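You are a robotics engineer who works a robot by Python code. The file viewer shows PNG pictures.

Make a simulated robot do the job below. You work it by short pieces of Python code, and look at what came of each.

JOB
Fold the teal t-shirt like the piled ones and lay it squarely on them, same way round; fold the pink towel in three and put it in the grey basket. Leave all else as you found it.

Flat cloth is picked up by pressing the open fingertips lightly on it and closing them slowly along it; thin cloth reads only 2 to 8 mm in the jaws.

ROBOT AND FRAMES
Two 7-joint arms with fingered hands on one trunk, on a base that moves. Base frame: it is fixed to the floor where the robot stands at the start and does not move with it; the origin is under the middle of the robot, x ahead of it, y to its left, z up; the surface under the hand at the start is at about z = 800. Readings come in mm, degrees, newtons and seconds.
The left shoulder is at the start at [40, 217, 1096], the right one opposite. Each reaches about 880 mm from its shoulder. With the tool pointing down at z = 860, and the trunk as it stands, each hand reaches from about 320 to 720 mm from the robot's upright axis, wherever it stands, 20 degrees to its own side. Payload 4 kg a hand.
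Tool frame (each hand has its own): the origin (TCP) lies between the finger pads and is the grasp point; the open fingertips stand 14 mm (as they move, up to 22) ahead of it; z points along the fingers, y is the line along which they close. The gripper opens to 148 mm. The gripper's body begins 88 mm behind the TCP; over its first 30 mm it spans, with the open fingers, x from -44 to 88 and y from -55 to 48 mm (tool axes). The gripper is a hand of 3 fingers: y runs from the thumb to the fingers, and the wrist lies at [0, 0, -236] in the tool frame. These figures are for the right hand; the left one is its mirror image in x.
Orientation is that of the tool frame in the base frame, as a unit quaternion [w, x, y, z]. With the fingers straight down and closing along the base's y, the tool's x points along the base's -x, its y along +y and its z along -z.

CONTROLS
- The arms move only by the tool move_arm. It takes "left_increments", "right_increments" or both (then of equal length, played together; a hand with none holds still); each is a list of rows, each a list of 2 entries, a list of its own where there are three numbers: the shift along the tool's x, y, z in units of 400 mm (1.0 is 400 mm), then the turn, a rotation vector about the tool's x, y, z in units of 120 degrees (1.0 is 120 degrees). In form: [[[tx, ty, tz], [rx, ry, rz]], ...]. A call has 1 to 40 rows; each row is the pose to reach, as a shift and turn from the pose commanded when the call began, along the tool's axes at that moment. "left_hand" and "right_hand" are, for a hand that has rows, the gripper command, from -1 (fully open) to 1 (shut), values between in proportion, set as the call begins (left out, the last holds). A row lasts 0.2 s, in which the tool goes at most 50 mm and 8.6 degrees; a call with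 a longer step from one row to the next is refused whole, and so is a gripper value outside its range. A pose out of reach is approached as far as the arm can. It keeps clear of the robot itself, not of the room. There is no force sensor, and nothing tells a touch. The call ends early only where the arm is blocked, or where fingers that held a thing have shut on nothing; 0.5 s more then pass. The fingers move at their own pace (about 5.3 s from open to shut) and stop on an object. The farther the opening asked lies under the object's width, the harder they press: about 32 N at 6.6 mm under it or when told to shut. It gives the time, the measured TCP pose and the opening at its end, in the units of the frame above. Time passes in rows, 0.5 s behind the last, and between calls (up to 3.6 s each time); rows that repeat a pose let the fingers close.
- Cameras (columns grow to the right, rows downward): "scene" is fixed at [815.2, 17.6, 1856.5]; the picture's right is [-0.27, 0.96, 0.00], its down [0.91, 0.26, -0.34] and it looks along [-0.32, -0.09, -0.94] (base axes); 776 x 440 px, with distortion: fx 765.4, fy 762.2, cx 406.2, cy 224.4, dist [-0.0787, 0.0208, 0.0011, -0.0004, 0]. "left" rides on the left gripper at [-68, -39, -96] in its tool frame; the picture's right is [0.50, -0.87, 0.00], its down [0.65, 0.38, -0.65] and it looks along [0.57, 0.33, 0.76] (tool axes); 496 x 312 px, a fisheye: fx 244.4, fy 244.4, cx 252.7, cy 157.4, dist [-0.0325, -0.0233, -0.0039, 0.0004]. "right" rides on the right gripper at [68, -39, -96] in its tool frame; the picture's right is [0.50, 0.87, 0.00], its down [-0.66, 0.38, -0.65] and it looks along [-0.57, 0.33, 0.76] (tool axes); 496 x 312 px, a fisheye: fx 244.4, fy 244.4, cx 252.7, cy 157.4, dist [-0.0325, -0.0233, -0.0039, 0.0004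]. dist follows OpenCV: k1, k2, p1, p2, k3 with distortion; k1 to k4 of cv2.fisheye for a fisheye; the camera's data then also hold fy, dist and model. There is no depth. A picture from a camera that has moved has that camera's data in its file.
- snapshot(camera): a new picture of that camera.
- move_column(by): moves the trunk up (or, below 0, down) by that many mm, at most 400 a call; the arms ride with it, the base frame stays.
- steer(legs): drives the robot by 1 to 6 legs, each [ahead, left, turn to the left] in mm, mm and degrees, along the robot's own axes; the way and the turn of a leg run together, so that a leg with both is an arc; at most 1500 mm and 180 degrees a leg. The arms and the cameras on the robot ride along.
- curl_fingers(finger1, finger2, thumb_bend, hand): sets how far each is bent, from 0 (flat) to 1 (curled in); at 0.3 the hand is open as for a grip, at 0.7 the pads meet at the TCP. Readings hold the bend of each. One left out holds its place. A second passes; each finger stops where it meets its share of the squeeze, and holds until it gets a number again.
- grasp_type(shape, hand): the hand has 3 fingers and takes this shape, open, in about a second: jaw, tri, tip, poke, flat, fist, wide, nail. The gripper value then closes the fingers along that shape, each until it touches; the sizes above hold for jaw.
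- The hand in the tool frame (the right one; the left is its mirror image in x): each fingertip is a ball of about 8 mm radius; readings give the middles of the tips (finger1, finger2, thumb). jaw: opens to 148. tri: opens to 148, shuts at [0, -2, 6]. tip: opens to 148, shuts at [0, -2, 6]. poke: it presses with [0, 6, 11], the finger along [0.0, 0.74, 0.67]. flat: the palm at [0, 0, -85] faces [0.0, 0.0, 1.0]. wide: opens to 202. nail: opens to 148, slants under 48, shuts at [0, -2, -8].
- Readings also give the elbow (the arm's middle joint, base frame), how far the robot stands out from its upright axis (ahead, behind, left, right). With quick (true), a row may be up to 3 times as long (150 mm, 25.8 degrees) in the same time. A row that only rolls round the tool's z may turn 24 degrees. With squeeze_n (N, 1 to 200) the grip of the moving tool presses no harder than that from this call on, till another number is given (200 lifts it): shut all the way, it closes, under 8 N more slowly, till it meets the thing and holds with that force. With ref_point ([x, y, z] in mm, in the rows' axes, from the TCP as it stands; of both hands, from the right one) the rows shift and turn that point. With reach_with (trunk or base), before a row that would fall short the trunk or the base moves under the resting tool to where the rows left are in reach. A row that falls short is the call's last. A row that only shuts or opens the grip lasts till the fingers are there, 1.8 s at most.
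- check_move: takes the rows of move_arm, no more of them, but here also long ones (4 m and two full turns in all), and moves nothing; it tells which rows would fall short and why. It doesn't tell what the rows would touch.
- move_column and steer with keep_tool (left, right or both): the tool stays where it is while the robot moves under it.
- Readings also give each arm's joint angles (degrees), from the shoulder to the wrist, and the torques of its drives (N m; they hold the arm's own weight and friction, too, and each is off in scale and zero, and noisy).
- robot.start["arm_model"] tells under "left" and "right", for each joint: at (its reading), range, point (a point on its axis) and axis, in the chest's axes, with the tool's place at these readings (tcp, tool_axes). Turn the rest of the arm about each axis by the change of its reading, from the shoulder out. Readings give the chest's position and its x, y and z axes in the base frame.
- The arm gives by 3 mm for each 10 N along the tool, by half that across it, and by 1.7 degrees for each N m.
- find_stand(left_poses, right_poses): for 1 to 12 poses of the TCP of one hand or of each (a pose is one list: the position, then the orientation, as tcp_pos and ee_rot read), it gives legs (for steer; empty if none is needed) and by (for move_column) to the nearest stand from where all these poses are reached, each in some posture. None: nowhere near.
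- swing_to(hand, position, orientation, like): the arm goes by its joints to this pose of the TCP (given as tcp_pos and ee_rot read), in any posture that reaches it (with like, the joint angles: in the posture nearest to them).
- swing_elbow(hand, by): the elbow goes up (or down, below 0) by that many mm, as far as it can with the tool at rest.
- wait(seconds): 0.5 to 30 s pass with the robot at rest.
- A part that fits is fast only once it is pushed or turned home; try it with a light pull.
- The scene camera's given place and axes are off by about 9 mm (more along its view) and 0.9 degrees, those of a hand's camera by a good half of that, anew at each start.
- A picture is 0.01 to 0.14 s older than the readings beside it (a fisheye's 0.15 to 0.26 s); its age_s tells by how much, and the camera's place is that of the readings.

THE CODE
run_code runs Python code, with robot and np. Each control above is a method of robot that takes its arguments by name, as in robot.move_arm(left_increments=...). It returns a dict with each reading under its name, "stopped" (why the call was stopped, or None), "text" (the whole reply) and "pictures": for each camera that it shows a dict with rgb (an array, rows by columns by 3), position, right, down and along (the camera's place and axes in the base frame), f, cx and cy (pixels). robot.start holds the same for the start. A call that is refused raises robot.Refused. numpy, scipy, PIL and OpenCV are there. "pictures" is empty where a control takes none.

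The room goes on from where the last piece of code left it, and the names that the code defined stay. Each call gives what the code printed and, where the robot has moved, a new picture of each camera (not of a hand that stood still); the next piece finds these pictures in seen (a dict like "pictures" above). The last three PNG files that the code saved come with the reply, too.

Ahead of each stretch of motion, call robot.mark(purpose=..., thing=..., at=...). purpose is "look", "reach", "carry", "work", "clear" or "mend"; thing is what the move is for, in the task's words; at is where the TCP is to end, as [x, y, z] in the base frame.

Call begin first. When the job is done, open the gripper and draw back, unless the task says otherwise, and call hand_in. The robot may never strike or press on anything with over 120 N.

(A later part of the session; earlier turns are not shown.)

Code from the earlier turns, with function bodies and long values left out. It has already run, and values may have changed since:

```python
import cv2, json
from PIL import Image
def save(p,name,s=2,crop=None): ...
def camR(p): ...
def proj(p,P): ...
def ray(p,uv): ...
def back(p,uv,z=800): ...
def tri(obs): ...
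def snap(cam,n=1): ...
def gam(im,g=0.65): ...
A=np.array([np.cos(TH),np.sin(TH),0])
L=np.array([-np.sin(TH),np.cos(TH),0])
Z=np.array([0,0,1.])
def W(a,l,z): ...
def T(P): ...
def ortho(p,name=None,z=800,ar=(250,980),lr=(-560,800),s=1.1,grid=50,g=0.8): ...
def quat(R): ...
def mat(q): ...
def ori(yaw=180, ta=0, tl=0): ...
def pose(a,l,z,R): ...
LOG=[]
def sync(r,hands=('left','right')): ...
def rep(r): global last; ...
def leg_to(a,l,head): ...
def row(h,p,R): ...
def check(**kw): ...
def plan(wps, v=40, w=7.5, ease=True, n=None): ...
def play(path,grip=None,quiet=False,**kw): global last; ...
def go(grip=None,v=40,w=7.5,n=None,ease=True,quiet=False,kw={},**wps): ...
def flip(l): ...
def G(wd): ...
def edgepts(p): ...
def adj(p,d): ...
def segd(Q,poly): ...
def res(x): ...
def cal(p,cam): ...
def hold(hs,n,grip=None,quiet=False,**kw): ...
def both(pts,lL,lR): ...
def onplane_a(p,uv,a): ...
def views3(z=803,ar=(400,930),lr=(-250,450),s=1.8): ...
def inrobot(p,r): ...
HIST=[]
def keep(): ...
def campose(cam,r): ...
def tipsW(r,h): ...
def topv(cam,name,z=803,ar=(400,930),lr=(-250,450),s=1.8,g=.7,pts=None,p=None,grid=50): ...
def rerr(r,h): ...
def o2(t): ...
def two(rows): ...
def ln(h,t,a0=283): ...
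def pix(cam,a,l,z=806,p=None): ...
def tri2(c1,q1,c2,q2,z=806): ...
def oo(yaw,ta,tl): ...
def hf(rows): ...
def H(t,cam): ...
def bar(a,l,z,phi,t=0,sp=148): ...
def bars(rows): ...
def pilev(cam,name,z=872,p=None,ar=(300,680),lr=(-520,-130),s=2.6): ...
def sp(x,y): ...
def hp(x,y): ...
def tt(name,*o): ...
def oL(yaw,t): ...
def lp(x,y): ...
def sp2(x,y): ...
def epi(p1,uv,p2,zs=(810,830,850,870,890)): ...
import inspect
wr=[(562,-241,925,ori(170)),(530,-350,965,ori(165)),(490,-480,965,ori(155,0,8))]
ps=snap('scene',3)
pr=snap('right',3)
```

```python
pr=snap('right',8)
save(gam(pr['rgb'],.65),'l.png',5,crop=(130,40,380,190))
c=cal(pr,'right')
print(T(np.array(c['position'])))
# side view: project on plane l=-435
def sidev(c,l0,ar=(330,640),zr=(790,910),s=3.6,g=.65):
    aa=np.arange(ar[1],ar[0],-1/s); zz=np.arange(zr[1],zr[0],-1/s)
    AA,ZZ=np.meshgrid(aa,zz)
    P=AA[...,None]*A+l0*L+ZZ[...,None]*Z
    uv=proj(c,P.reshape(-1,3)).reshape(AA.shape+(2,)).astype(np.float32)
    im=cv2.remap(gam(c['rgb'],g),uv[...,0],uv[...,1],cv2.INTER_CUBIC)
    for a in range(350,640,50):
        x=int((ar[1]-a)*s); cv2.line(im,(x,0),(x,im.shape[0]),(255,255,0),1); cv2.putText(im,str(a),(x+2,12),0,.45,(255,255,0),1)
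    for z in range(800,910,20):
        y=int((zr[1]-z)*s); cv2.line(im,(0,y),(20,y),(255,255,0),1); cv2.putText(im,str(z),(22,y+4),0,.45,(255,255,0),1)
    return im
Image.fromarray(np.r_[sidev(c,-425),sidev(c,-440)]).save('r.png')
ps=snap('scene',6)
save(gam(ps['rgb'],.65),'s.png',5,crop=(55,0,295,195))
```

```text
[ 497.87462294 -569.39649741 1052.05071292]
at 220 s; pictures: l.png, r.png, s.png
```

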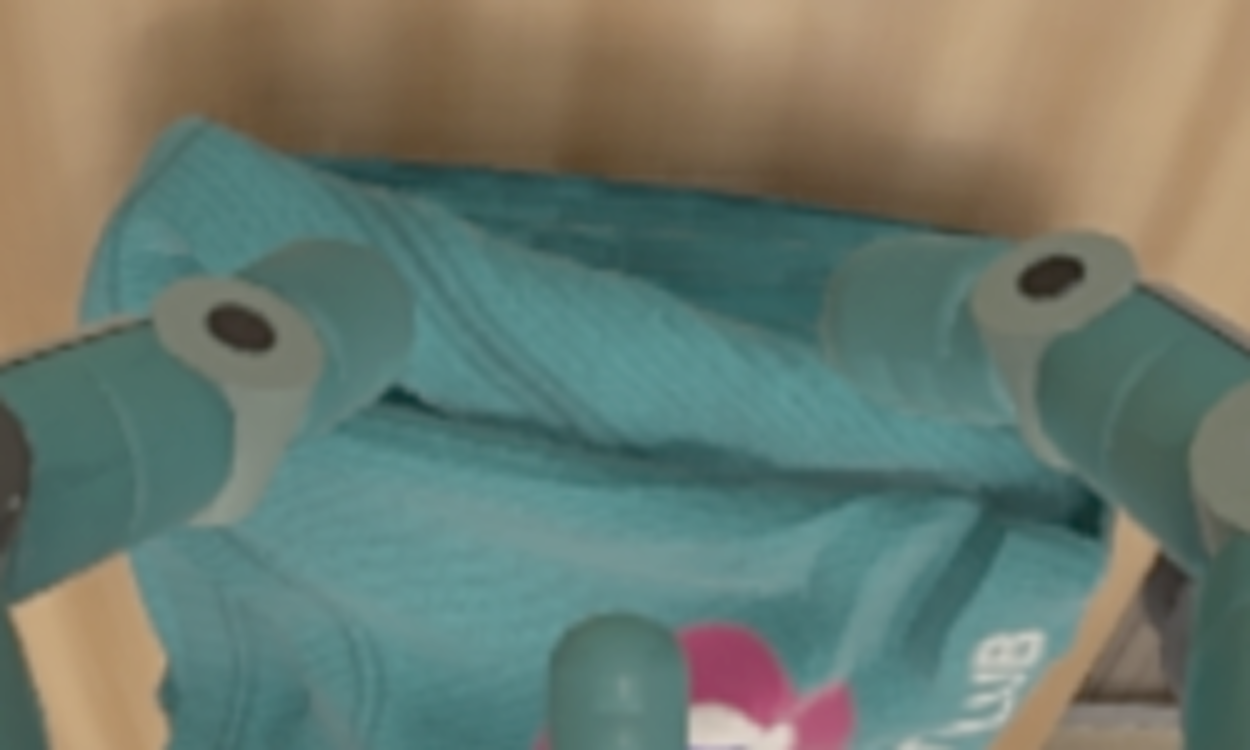

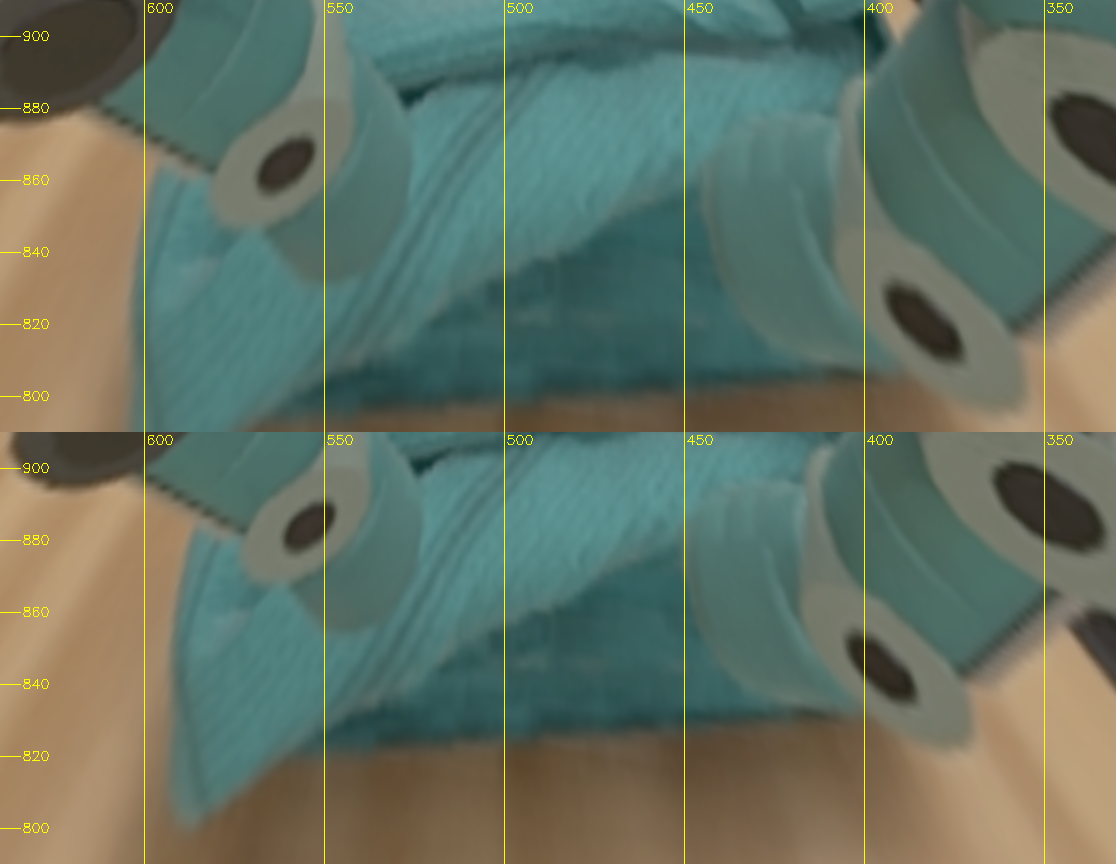

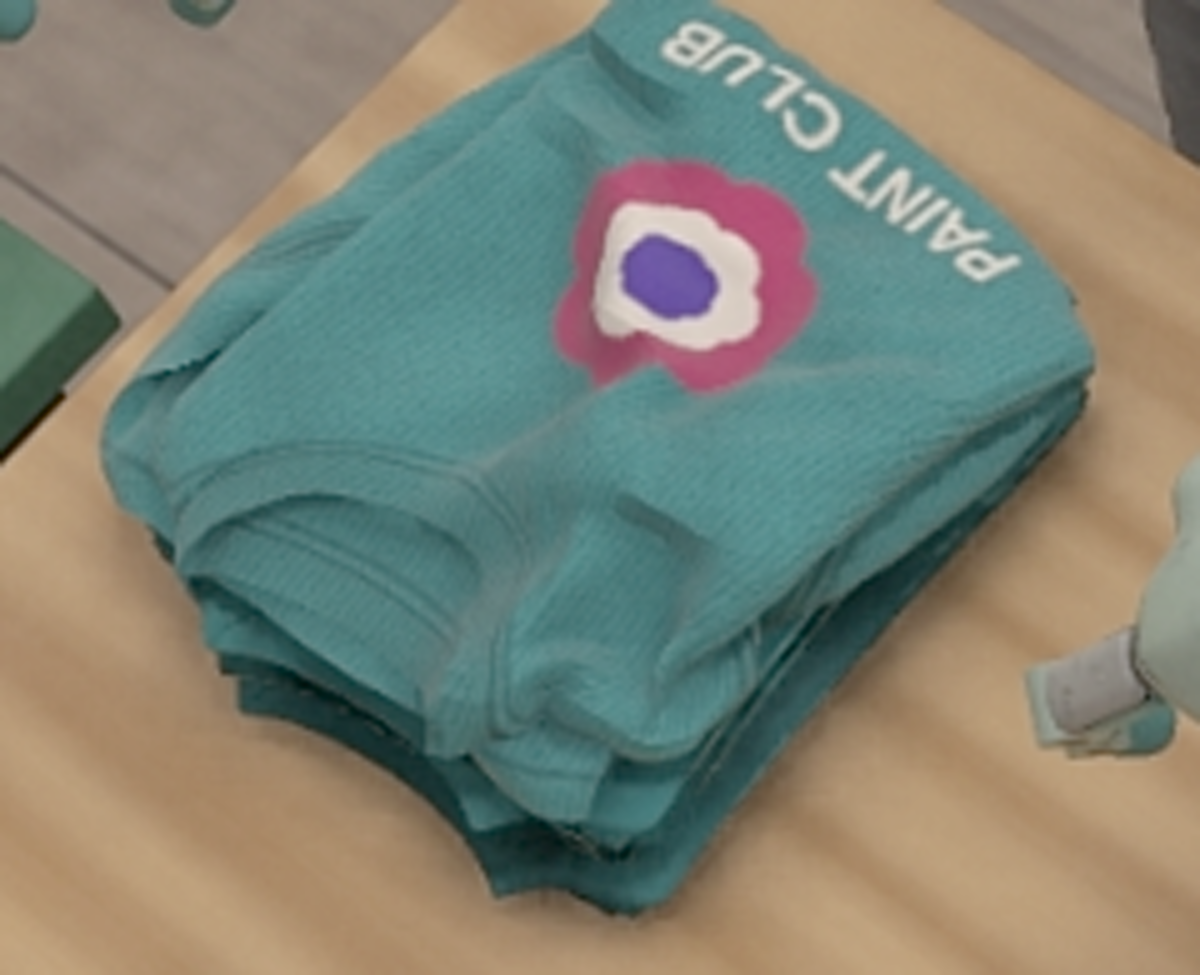

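```python
for r in LOG[-30:]:
    s=f"{r['clock']:6.1f} "
    for h in ('left','right'):
        p=T(np.array(r[h+'_tcp_pos']));R=mat(r[h+'_ee_rot'])
        s+=f" {h[0]} {p.round(0)} z{T(R[:,2]).round(2)} y{T(R[:,1]).round(2)} w{r[h+'_width']:.0f} |"
    print(s)
print(type(HIST), len(HIST))
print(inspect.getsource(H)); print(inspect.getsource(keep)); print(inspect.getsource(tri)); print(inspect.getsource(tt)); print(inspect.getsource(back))
```

```text
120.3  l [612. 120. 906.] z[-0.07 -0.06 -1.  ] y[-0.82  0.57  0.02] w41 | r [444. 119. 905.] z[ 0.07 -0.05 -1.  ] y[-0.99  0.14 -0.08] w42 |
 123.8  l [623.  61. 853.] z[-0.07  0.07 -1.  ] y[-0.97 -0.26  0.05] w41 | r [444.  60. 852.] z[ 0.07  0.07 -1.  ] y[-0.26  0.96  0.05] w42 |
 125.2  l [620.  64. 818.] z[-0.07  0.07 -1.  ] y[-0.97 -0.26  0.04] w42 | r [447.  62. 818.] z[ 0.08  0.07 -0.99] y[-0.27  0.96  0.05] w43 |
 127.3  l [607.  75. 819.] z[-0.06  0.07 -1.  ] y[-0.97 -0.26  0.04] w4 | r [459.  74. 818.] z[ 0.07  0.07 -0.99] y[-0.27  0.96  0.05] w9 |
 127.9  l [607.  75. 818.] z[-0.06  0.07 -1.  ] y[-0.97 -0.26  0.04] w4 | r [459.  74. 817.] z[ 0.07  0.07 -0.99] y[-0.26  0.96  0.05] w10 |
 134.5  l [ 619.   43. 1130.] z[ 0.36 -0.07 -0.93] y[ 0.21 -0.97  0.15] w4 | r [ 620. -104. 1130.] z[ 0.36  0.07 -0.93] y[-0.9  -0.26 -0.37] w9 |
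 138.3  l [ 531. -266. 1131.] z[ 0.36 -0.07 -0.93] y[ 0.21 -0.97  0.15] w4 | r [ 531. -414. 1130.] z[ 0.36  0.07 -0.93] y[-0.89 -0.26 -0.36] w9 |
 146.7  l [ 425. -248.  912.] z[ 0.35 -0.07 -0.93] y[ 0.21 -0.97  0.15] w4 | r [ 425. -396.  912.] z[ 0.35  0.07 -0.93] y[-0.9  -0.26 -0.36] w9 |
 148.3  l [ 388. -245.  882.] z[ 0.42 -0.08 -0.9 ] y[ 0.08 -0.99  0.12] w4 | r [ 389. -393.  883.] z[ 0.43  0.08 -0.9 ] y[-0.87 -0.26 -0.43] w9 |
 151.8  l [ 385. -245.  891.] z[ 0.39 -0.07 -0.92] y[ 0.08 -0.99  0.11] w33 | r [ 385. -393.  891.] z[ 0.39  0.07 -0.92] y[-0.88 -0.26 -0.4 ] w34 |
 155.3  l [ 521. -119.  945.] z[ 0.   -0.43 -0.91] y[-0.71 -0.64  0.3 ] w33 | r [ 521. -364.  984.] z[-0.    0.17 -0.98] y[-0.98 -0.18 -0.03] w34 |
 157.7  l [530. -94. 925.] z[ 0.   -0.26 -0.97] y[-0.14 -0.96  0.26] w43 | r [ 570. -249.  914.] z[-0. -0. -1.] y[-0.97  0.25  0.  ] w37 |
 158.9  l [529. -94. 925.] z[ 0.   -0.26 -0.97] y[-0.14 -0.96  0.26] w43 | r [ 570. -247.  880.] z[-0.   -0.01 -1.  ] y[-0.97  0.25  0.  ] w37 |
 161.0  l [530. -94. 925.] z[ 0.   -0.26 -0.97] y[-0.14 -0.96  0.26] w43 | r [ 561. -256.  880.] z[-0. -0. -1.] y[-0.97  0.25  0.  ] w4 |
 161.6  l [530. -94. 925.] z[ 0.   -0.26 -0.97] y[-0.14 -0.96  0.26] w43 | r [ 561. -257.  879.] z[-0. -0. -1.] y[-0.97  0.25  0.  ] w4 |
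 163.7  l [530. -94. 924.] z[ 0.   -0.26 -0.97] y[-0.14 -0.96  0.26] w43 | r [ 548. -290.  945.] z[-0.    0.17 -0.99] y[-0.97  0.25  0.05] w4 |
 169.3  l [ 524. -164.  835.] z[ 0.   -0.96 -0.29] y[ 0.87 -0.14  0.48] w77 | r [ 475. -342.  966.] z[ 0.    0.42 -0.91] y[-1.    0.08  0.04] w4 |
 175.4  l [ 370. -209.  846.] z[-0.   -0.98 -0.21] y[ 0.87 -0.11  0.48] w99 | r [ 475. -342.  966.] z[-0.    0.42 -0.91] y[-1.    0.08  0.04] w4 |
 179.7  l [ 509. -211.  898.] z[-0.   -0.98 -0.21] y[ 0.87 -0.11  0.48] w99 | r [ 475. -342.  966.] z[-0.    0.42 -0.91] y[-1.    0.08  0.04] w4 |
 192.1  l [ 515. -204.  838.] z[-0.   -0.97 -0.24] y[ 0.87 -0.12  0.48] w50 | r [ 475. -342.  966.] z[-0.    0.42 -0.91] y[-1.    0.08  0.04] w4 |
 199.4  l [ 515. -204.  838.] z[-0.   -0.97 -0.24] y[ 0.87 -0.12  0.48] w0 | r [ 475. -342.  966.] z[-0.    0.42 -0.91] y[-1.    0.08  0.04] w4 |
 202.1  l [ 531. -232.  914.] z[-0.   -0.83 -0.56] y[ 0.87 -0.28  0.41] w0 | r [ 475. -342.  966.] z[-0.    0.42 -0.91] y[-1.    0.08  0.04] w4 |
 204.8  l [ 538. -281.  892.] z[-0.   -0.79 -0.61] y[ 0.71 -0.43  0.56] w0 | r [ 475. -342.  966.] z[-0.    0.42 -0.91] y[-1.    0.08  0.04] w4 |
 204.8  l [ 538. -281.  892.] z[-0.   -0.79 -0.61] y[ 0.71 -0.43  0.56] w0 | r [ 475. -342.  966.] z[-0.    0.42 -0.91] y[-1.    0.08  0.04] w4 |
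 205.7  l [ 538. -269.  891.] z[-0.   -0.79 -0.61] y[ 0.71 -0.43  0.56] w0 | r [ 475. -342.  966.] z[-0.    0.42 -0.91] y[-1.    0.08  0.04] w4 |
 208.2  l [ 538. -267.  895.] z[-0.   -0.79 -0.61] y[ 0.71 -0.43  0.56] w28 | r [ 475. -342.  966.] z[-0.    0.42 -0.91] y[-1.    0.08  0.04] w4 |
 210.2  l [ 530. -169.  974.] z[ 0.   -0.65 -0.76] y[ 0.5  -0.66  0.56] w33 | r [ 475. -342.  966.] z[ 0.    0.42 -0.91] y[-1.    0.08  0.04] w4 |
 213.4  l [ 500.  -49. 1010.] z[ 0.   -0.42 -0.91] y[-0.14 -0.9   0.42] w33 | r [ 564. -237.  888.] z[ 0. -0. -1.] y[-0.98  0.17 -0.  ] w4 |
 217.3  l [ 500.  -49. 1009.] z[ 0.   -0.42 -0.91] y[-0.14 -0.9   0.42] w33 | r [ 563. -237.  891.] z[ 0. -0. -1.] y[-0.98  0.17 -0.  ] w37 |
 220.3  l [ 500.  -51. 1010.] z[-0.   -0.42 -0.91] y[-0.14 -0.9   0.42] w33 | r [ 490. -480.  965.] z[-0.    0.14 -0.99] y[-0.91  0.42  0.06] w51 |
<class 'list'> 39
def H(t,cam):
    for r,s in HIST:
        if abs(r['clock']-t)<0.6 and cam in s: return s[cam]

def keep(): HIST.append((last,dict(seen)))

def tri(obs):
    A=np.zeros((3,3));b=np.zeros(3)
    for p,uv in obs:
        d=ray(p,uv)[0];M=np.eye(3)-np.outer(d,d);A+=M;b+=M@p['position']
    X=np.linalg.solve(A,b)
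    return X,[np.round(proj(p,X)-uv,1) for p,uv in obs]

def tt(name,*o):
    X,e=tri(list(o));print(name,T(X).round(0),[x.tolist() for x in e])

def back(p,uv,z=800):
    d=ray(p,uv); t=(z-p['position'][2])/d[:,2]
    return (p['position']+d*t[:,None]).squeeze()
at 220 s; pictures: none, as the robot has not moved
```

```python
for i,(r,s) in enumerate(HIST):
    print(i,r['clock'],{k:T(np.array(v['position'])).round(0).tolist() for k,v in s.items() if k!='scene'})
p=H(210.2,'left')
save(gam(p['rgb'],.7),'l.png',5,crop=(10,0,230,200))
topv('left','r.png',z=790,ar=(200,950),lr=(-1200,-400),s=1.3,p=p)
save(gam(H(213.4,'left')['rgb'],.7),'s.png',4,crop=(0,20,280,290))
```

```text
0 32.1 {'right': [624.0, -185.0, 997.0], 'left': [581.0, 283.0, 998.0]}
1 39.2 {'right': [671.0, -172.0, 944.0], 'left': [672.0, 338.0, 945.0]}
2 40.4 {'right': [665.0, -169.0, 913.0], 'left': [671.0, 341.0, 913.0]}
3 42.0 {'right': [678.0, -175.0, 914.0], 'left': [685.0, 345.0, 914.0]}
4 48.1 {'right': [540.0, -146.0, 936.0], 'left': [483.0, 272.0, 936.0]}
5 52.1 {'right': [544.0, -146.0, 912.0], 'left': [483.0, 270.0, 911.0]}
6 56.7 {'right': [697.0, -93.0, 1135.0], 'left': [637.0, 320.0, 1136.0]}
7 59.5 {'right': [720.0, -84.0, 1287.0], 'left': [659.0, 330.0, 1288.0]}
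8 64.6 {'right': [446.0, -129.0, 1076.0], 'left': [386.0, 285.0, 1075.0]}
9 69.3 {'right': [420.0, -151.0, 944.0], 'left': [507.0, 263.0, 945.0]}
10 75.8 {'right': [587.0, -154.0, 976.0], 'left': [680.0, 259.0, 976.0]}
11 79.6 {'right': [385.0, -157.0, 914.0], 'left': [679.0, 259.0, 976.0]}
12 83.2 {'right': [655.0, -202.0, 912.0], 'left': [694.0, 257.0, 911.0]}
13 90.4 {'right': [541.0, -190.0, 908.0], 'left': [463.0, 258.0, 892.0]}
14 96.0 {'right': [503.0, -214.0, 1003.0], 'left': [517.0, 241.0, 1006.0]}
15 100.2 {'right': [504.0, -214.0, 1004.0], 'left': [515.0, 259.0, 978.0]}
16 102.0 {'right': [500.0, -288.0, 1004.0], 'left': [512.0, 185.0, 978.0]}
17 104.4 {'right': [463.0, -200.0, 947.0], 'left': [658.0, -94.0, 942.0]}
18 108.3 {'right': [476.0, -189.0, 912.0], 'left': [652.0, -85.0, 910.0]}
19 114.8 {'right': [493.0, 147.0, 955.0], 'left': [680.0, 251.0, 933.0]}
20 120.3 {'right': [467.0, 52.0, 1007.0], 'left': [692.0, 158.0, 995.0]}
21 123.8 {'right': [383.0, -2.0, 940.0], 'left': [653.0, 130.0, 952.0]}
22 127.9 {'right': [398.0, 12.0, 904.0], 'left': [637.0, 144.0, 918.0]}
23 134.5 {'right': [638.0, -166.0, 1236.0], 'left': [518.0, 71.0, 1191.0]}
24 138.3 {'right': [552.0, -474.0, 1236.0], 'left': [430.0, -238.0, 1192.0]}
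25 146.7 {'right': [445.0, -457.0, 1018.0], 'left': [324.0, -221.0, 974.0]}
26 148.3 {'right': [400.0, -455.0, 989.0], 'left': [286.0, -207.0, 936.0]}
27 155.3 {'right': [572.0, -440.0, 1068.0], 'left': [503.0, -10.0, 1000.0]}
28 157.7 {'right': [592.0, -324.0, 1011.0], 'left': [471.0, -22.0, 1005.0]}
29 163.7 {'right': [570.0, -380.0, 1027.0], 'left': [472.0, -22.0, 1004.0]}
30 169.3 {'right': [509.0, -446.0, 1023.0], 'left': [459.0, -84.0, 901.0]}
31 175.4 {'right': [509.0, -446.0, 1023.0], 'left': [306.0, -123.0, 905.0]}
32 179.7 {'right': [509.0, -447.0, 1023.0], 'left': [444.0, -125.0, 958.0]}
33 192.1 {'right': [509.0, -446.0, 1023.0], 'left': [451.0, -120.0, 899.0]}
34 202.1 {'right': [509.0, -447.0, 1023.0], 'left': [466.0, -174.0, 1001.0]}
35 204.8 {'right': [509.0, -447.0, 1023.0], 'left': [466.0, -217.0, 967.0]}
36 210.2 {'right': [509.0, -447.0, 1023.0], 'left': [455.0, -107.0, 1048.0]}
37 213.4 {'right': [591.0, -310.0, 985.0], 'left': [441.0, 35.0, 1076.0]}
38 220.3 {'right': [498.0, -570.0, 1049.0], 'left': [441.0, 34.0, 1077.0]}
at 220 s; pictures: l.png, r.png, s.png
```

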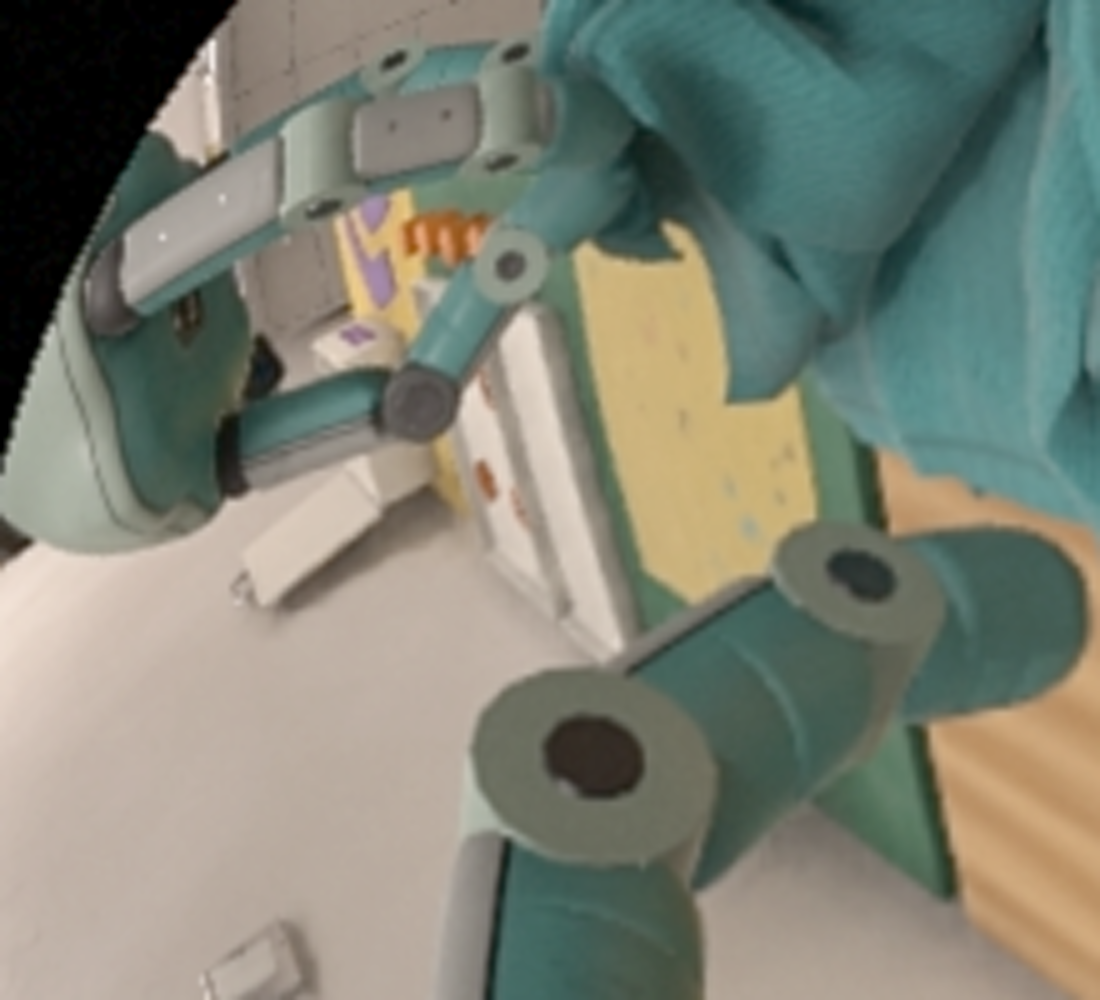

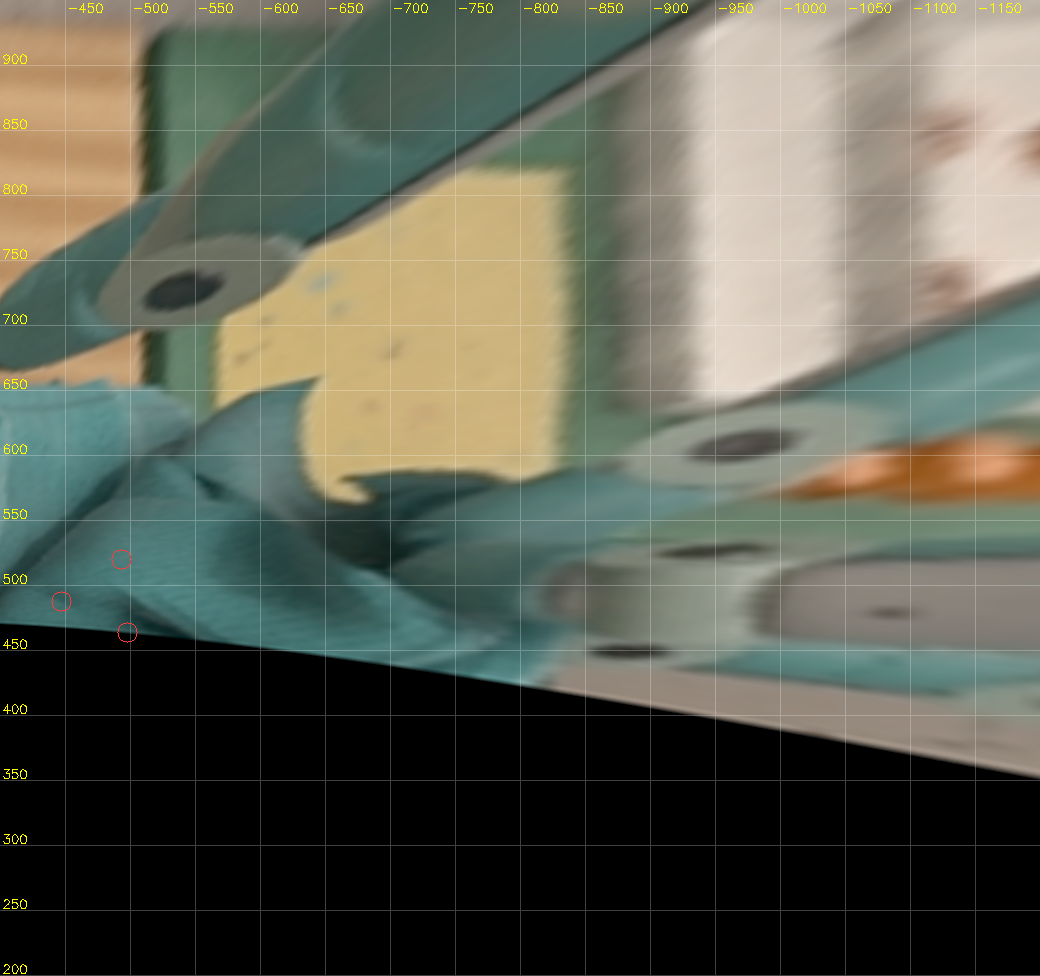

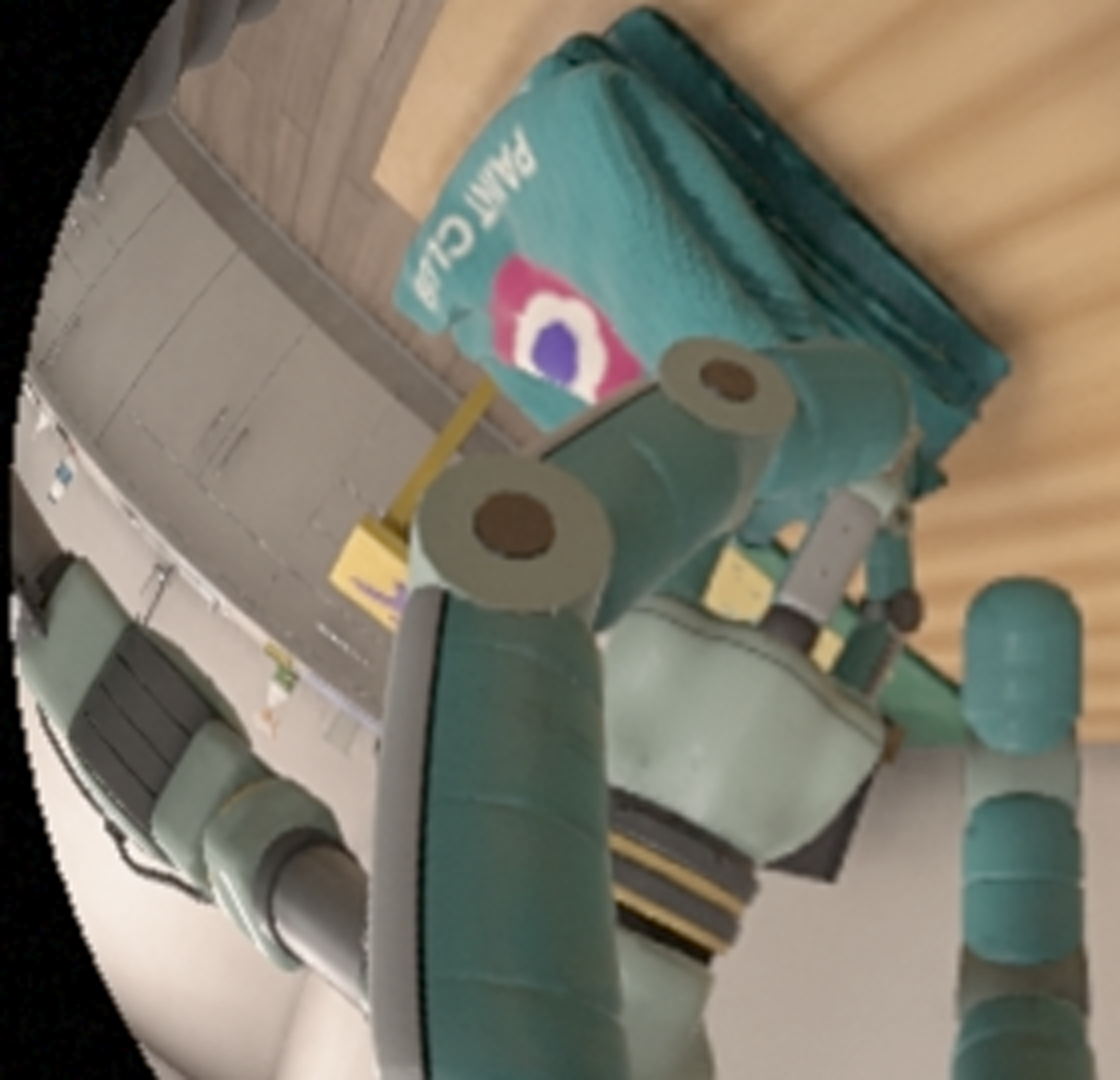

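```python
wl=[(535,-200,1000,ori(235,0,-16)),(565,-350,965,ori(205,0,-4)),(570,-402,915,ori(195))]
wr=[(520,-520,950,ori(115,0,28)),(550,-540,910,ori(65,0,54)),(565,-530,872,ori(30,0,70))]
check(left=wl+[(570,-402,879,ori(195)),(475,-310,966,ori(185,0,-25))])
check(right=wr+[(570,-438,836,ori(30,0,74)),(580,-420,915,ori(30,0,56)),(580,-360,892,ori(45,0,50))])
# shoulder height
c=cal(pr,'right'); cs=cal(ps,'scene')
print(T(back(cs,np.array([[55+172/5,505/5]]),875)))
pilev('right','r.png',z=875,p=pr,lr=(-520,-250),ar=(450,680),s=4)
pilev('scene','s.png',z=875,p=ps,lr=(-520,-250),ar=(450,680),s=4)
pilev('right','l.png',z=875,p=H(155.3,'right'),lr=(-520,-250),ar=(450,680),s=4)
```

```text
every row is in reach
left fingertips at the last pose, as now bent (base frame): [[338.0, -430.0, 952.0], [329.0, -467.0, 969.0], [370.0, -458.0, 959.0]]
every row is in reach
right fingertips at the last pose, as now bent (base frame): [[428.0, -504.0, 912.0], [458.0, -542.0, 881.0], [403.0, -533.0, 870.0]]
[ 588.72611905 -392.93096539  875.        ]
at 220 s; pictures: scene, r.png, s.png, l.png
```

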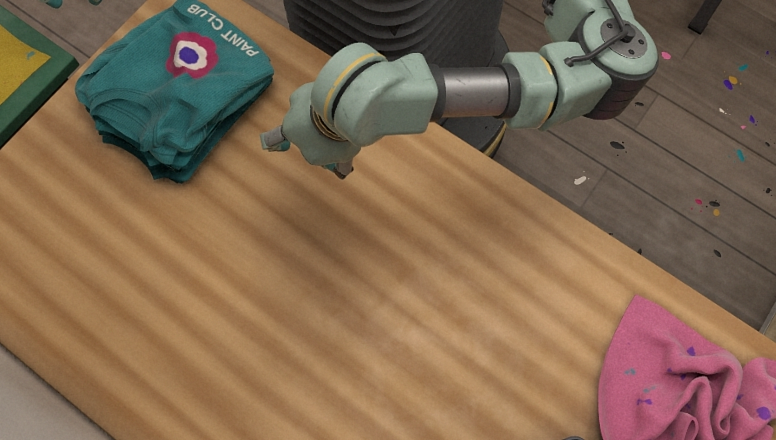

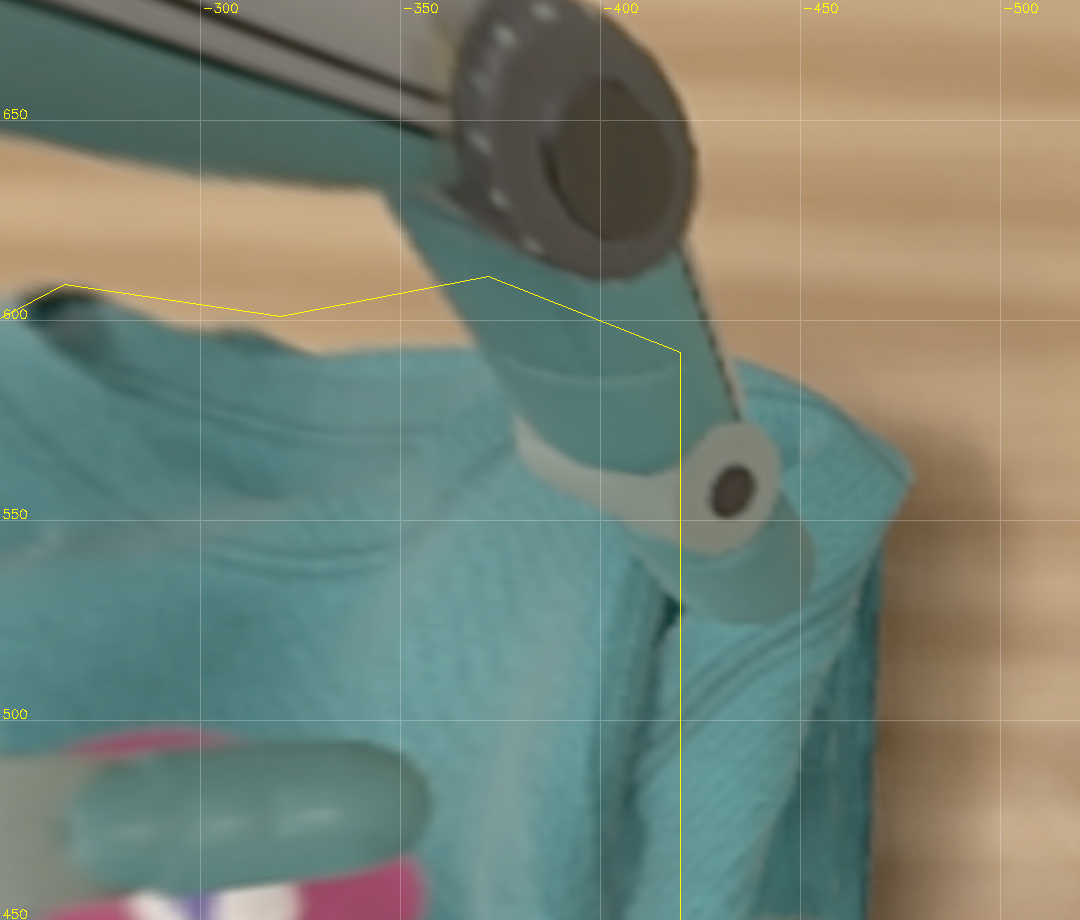

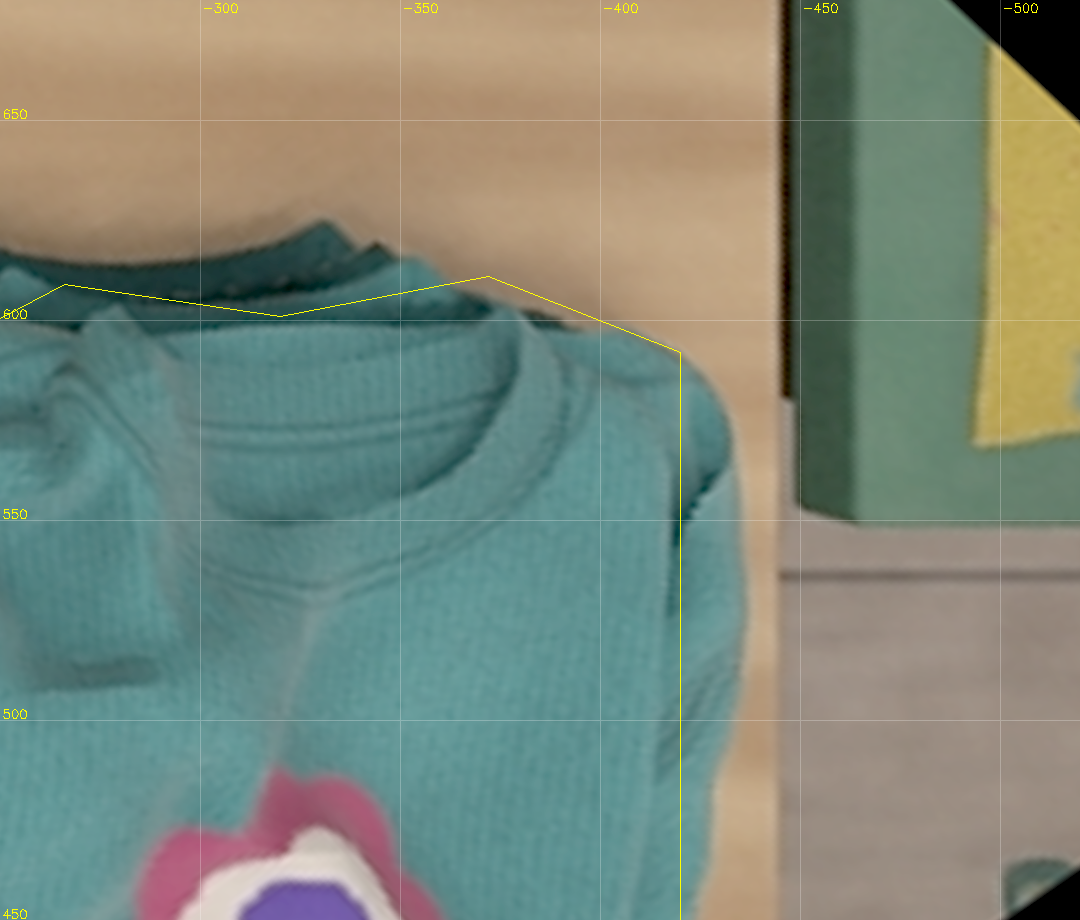

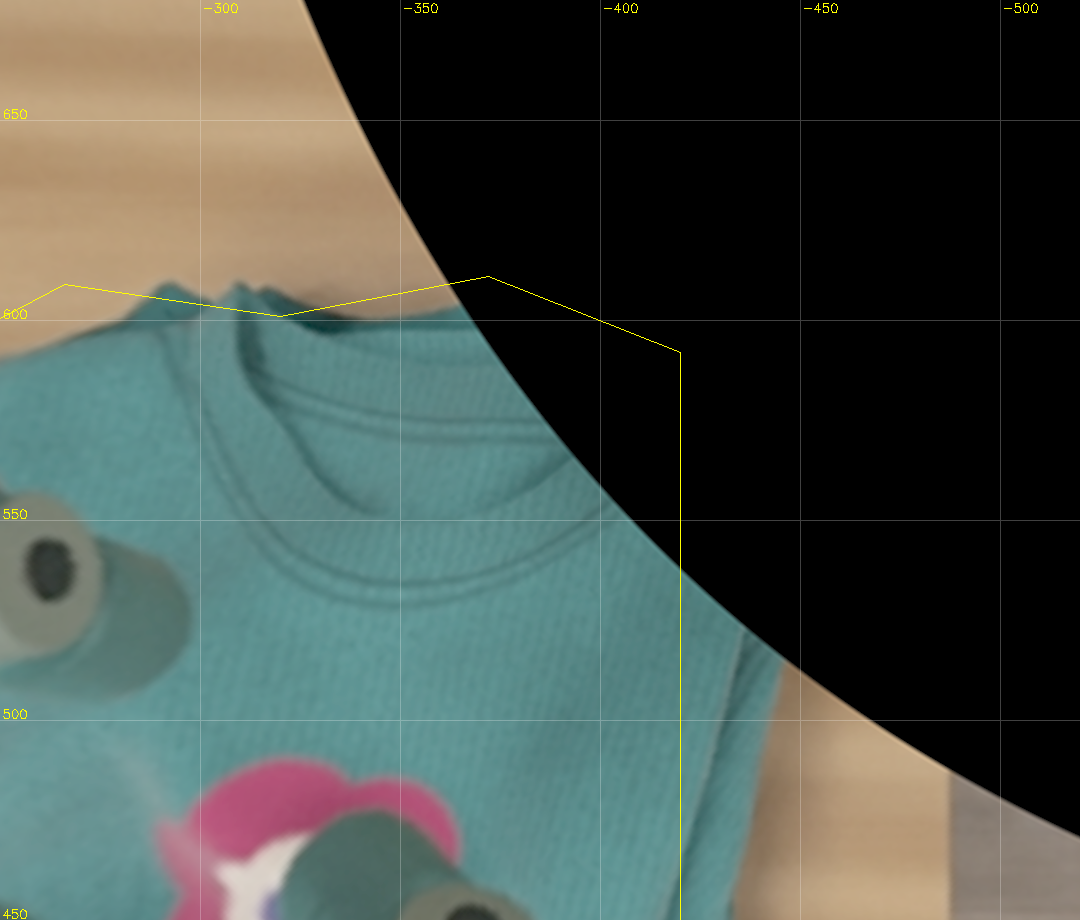

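```python
robot.mark(purpose="mend",thing="teal t-shirt",at=W(570,-398,920).round().tolist())
wl=[(535,-200,1000,ori(235,0,-16)),(565,-350,965,ori(205,0,-4)),(572,-398,920,ori(195))]
wr=[(520,-520,950,ori(115,0,28)),(550,-540,910,ori(65,0,54)),(565,-530,872,ori(30,0,70))]
r=go(left=wl,right=wr,v=40,w=8,grip={'left':G(37),'right':G(50)})
```

```text
t 225.8 stopped None base [-104.2, -257.5, -19.2] chest z 1094.8
  left [ 575.1 -400.9  920.1] err [ 3.1 -2.9  0.1] 0.1 w 35.6 bend [0.6, 0.6, 0.6] tips [[557.0, -384.0, 915.0], [568.0, -426.0, 913.0], [600.0, -394.0, 914.0]]
     j [99.3, -22.6, -103.3, 22.2, -107.7, 111.5, 22.7] tq [20.83, 0.28, 1.64, -2.37, -0.14, -0.14, 0.06] elb [ 349. -226. 1142.]
  right [ 565.3 -529.3  871.9] err [ 0.3  0.7 -0.1] 0.3 w 50.6 bend [0.56, 0.57, 0.56] tips [[565.0, -513.0, 901.0], [593.0, -529.0, 855.0], [537.0, -529.0, 855.0]]
     j [66.1, 45.5, -66.7, 50.8, -68.3, 103.0, 112.6] tq [24.96, 6.35, 6.12, 1.15, 1.23, 0.31, -0.09] elb [ 285. -734.  995.]
at 226 s; pictures: scene, right, left
```

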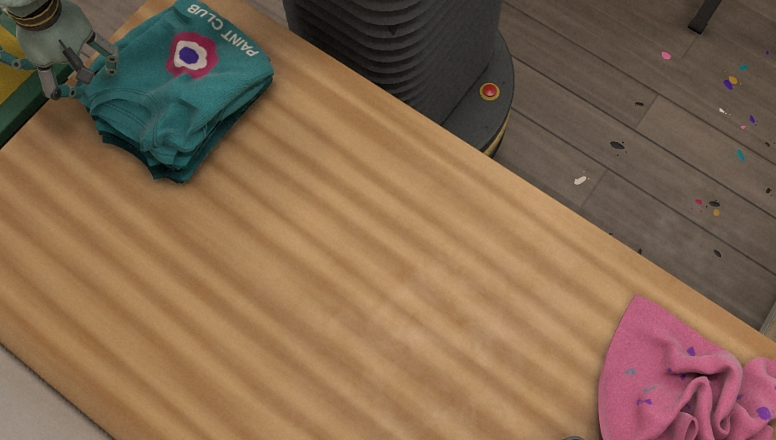

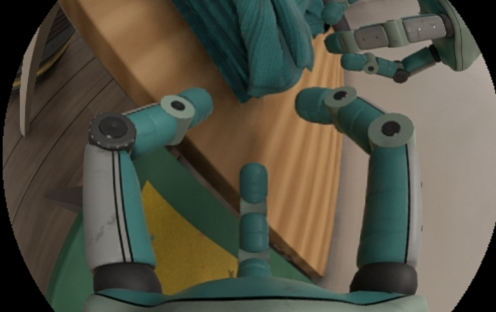

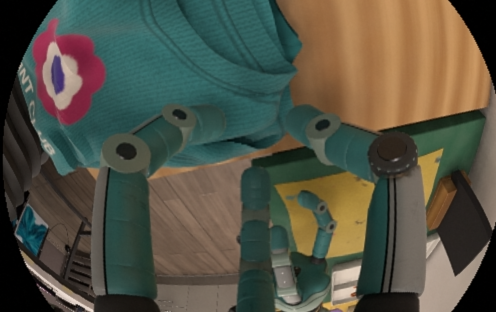

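```python
keep()
pr=snap('right',5); pl=snap('left',5)
save(gam(pr['rgb'],.65),'r.png',2.6)
save(gam(pl['rgb'],.65),'l.png',2.6)
topv('left','s.png',z=877,ar=(480,660),lr=(-490,-290),s=5,p=pl,g=.6)
```

```text
at 226 s; pictures: r.png, l.png, s.png
```

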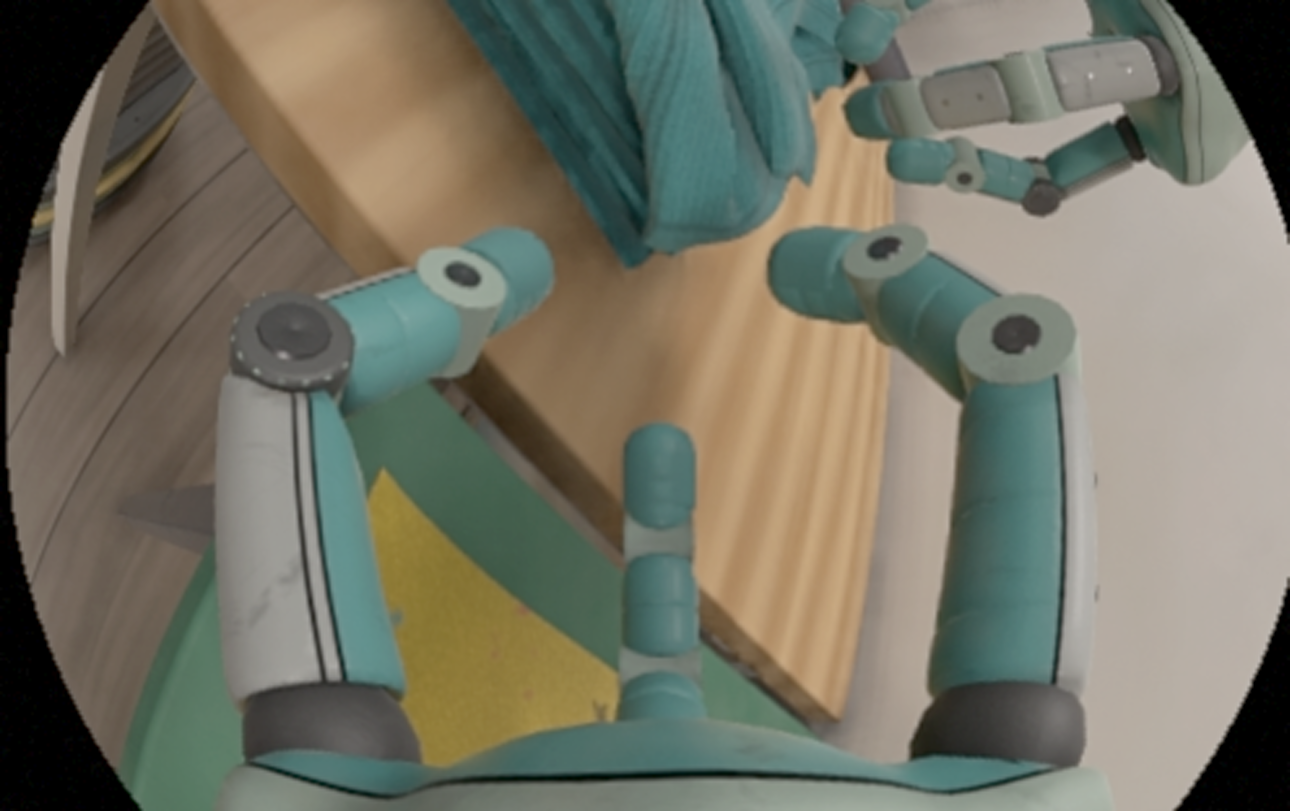

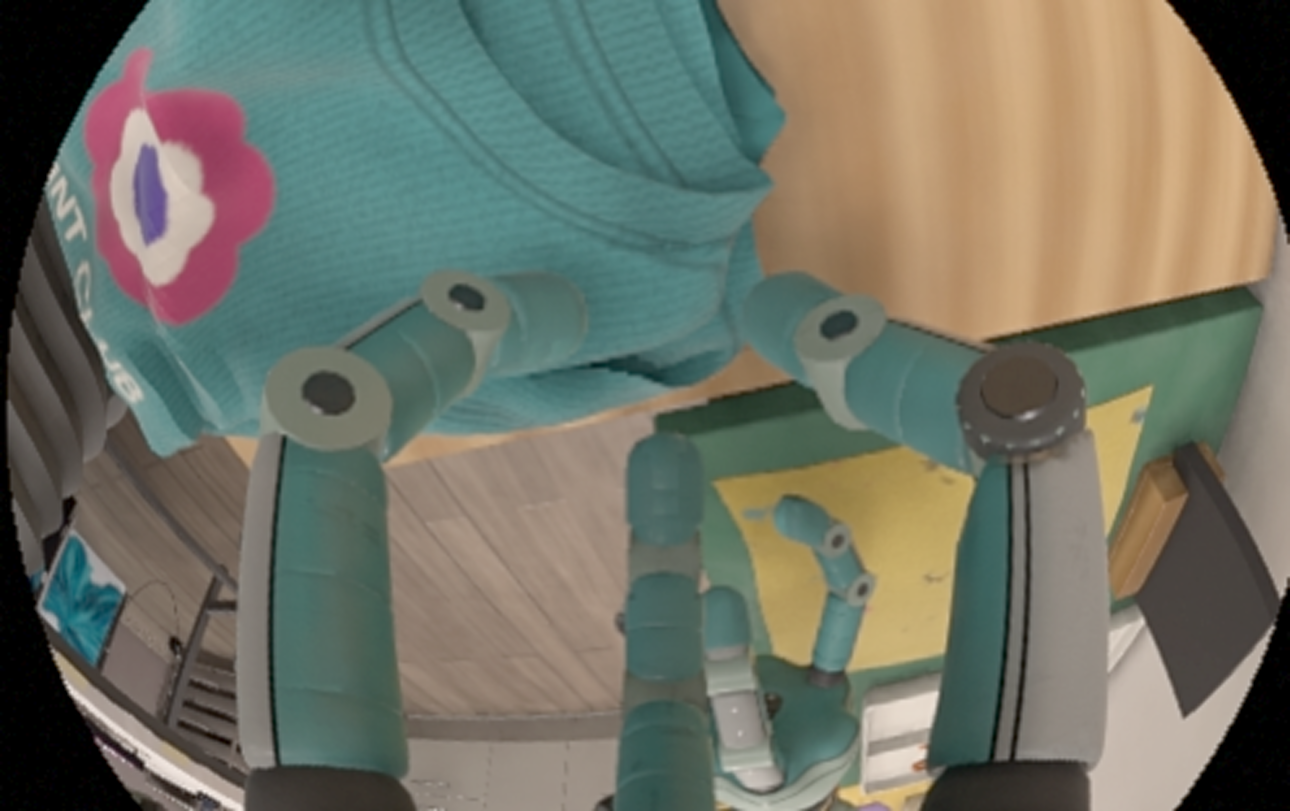

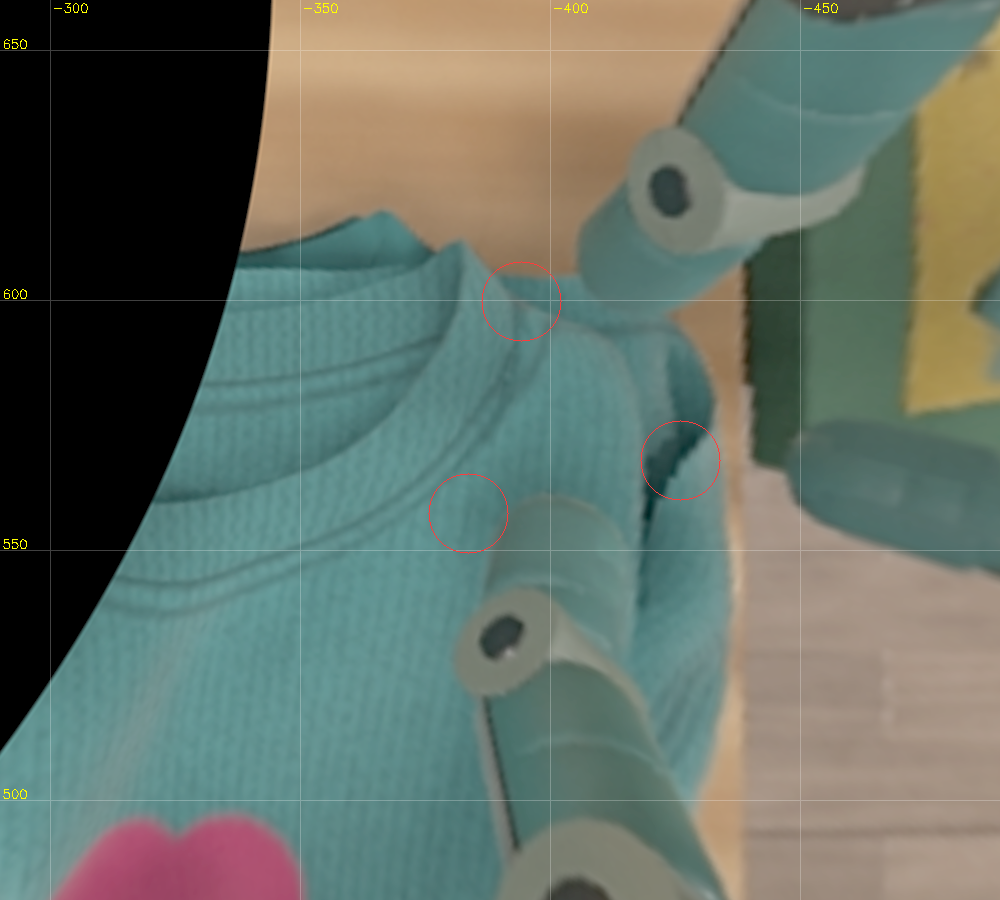

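```python
robot.mark(purpose="mend",thing="teal t-shirt",at=W(567,-391,880).round().tolist())
go(left=[(576,-400,880,ori(200))],v=13)
go(left=[(567,-391,880,ori(200))],n=6,ease=False,grip=1)
r=go(left=[(552,-362,935,ori(195,0,-8))],v=16)
```

```text
t 227.0 stopped None base [-104.2, -257.5, -19.2] chest z 1094.3
  left [ 577.8 -402.1  881.7] err [ 1.8 -2.1  1.7] 0.4 w 36.0 bend [0.61, 0.6, 0.6] tips [[559.0, -386.0, 877.0], [573.0, -428.0, 875.0], [602.0, -394.0, 876.0]]
     j [93.0, -22.9, -91.4, 21.0, -122.7, 111.3, 27.3] tq [18.96, -1.03, 1.06, -1.11, -0.19, -0.32, 0.11] elb [ 351. -229. 1111.]
  right [ 565.1 -529.3  872.2] err [0.1 0.7 0.2] 0.3 w 50.6 bend [0.56, 0.57, 0.56] tips [[564.0, -513.0, 901.0], [593.0, -529.0, 855.0], [537.0, -529.0, 855.0]]
     j [66.1, 45.6, -66.7, 50.9, -68.3, 103.0, 112.7] tq [25.69, 5.75, 6.06, 0.56, 1.05, 0.41, -0.22] elb [ 285. -734.  995.]
t 229.1 stopped None base [-104.2, -257.5, -19.2] chest z 1094.3
  left [ 568.2 -394.2  882.2] err [ 1.2 -3.2  2.2] 0.2 w 0.0 bend [0.68, 0.68, 0.7] tips [[559.0, -387.0, 876.0], [566.0, -403.0, 874.0], [577.0, -391.0, 875.0]]
     j [93.0, -16.8, -90.7, 34.7, -123.1, 111.2, 35.1] tq [17.39, -0.55, 2.38, -0.54, -0.19, -0.3, 0.15] elb [ 368. -193. 1113.]
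  right [ 565.3 -529.2  872.5] err [0.3 0.8 0.5] 0.3 w 50.6 bend [0.56, 0.57, 0.56] tips [[565.0, -512.0, 901.0], [593.0, -529.0, 855.0], [537.0, -529.0, 855.0]]
     j [66.2, 45.5, -66.8, 50.6, -68.3, 103.1, 112.6] tq [25.89, 5.87, 5.48, 0.44, 1.03, 0.3, -0.22] elb [ 285. -733.  995.]
t 231.7 stopped None base [-104.2, -257.5, -19.2] chest z 1093.5
  left [ 552.4 -361.2  934.4] err [ 0.4  0.8 -0.6] 0.1 w 0.0 bend [0.69, 0.69, 0.7] tips [[545.0, -356.0, 929.0], [549.0, -371.0, 929.0], [560.0, -361.0, 928.0]]
     j [94.9, -1.8, -82.5, 59.4, -122.3, 111.8, 40.3] tq [21.63, -0.61, 5.49, -0.34, -0.1, -0.18, 0.15] elb [ 389. -100. 1129.]
  right [ 565.7 -529.1  872.3] err [0.7 0.9 0.3] 0.3 w 50.6 bend [0.56, 0.57, 0.56] tips [[565.0, -512.0, 901.0], [594.0, -529.0, 855.0], [537.0, -529.0, 855.0]]
     j [66.2, 45.6, -66.7, 50.8, -68.3, 103.1, 112.7] tq [25.42, 5.96, 5.9, 0.98, 1.1, 0.35, -0.12] elb [ 285. -734.  994.]
at 232 s; pictures: scene, left
```

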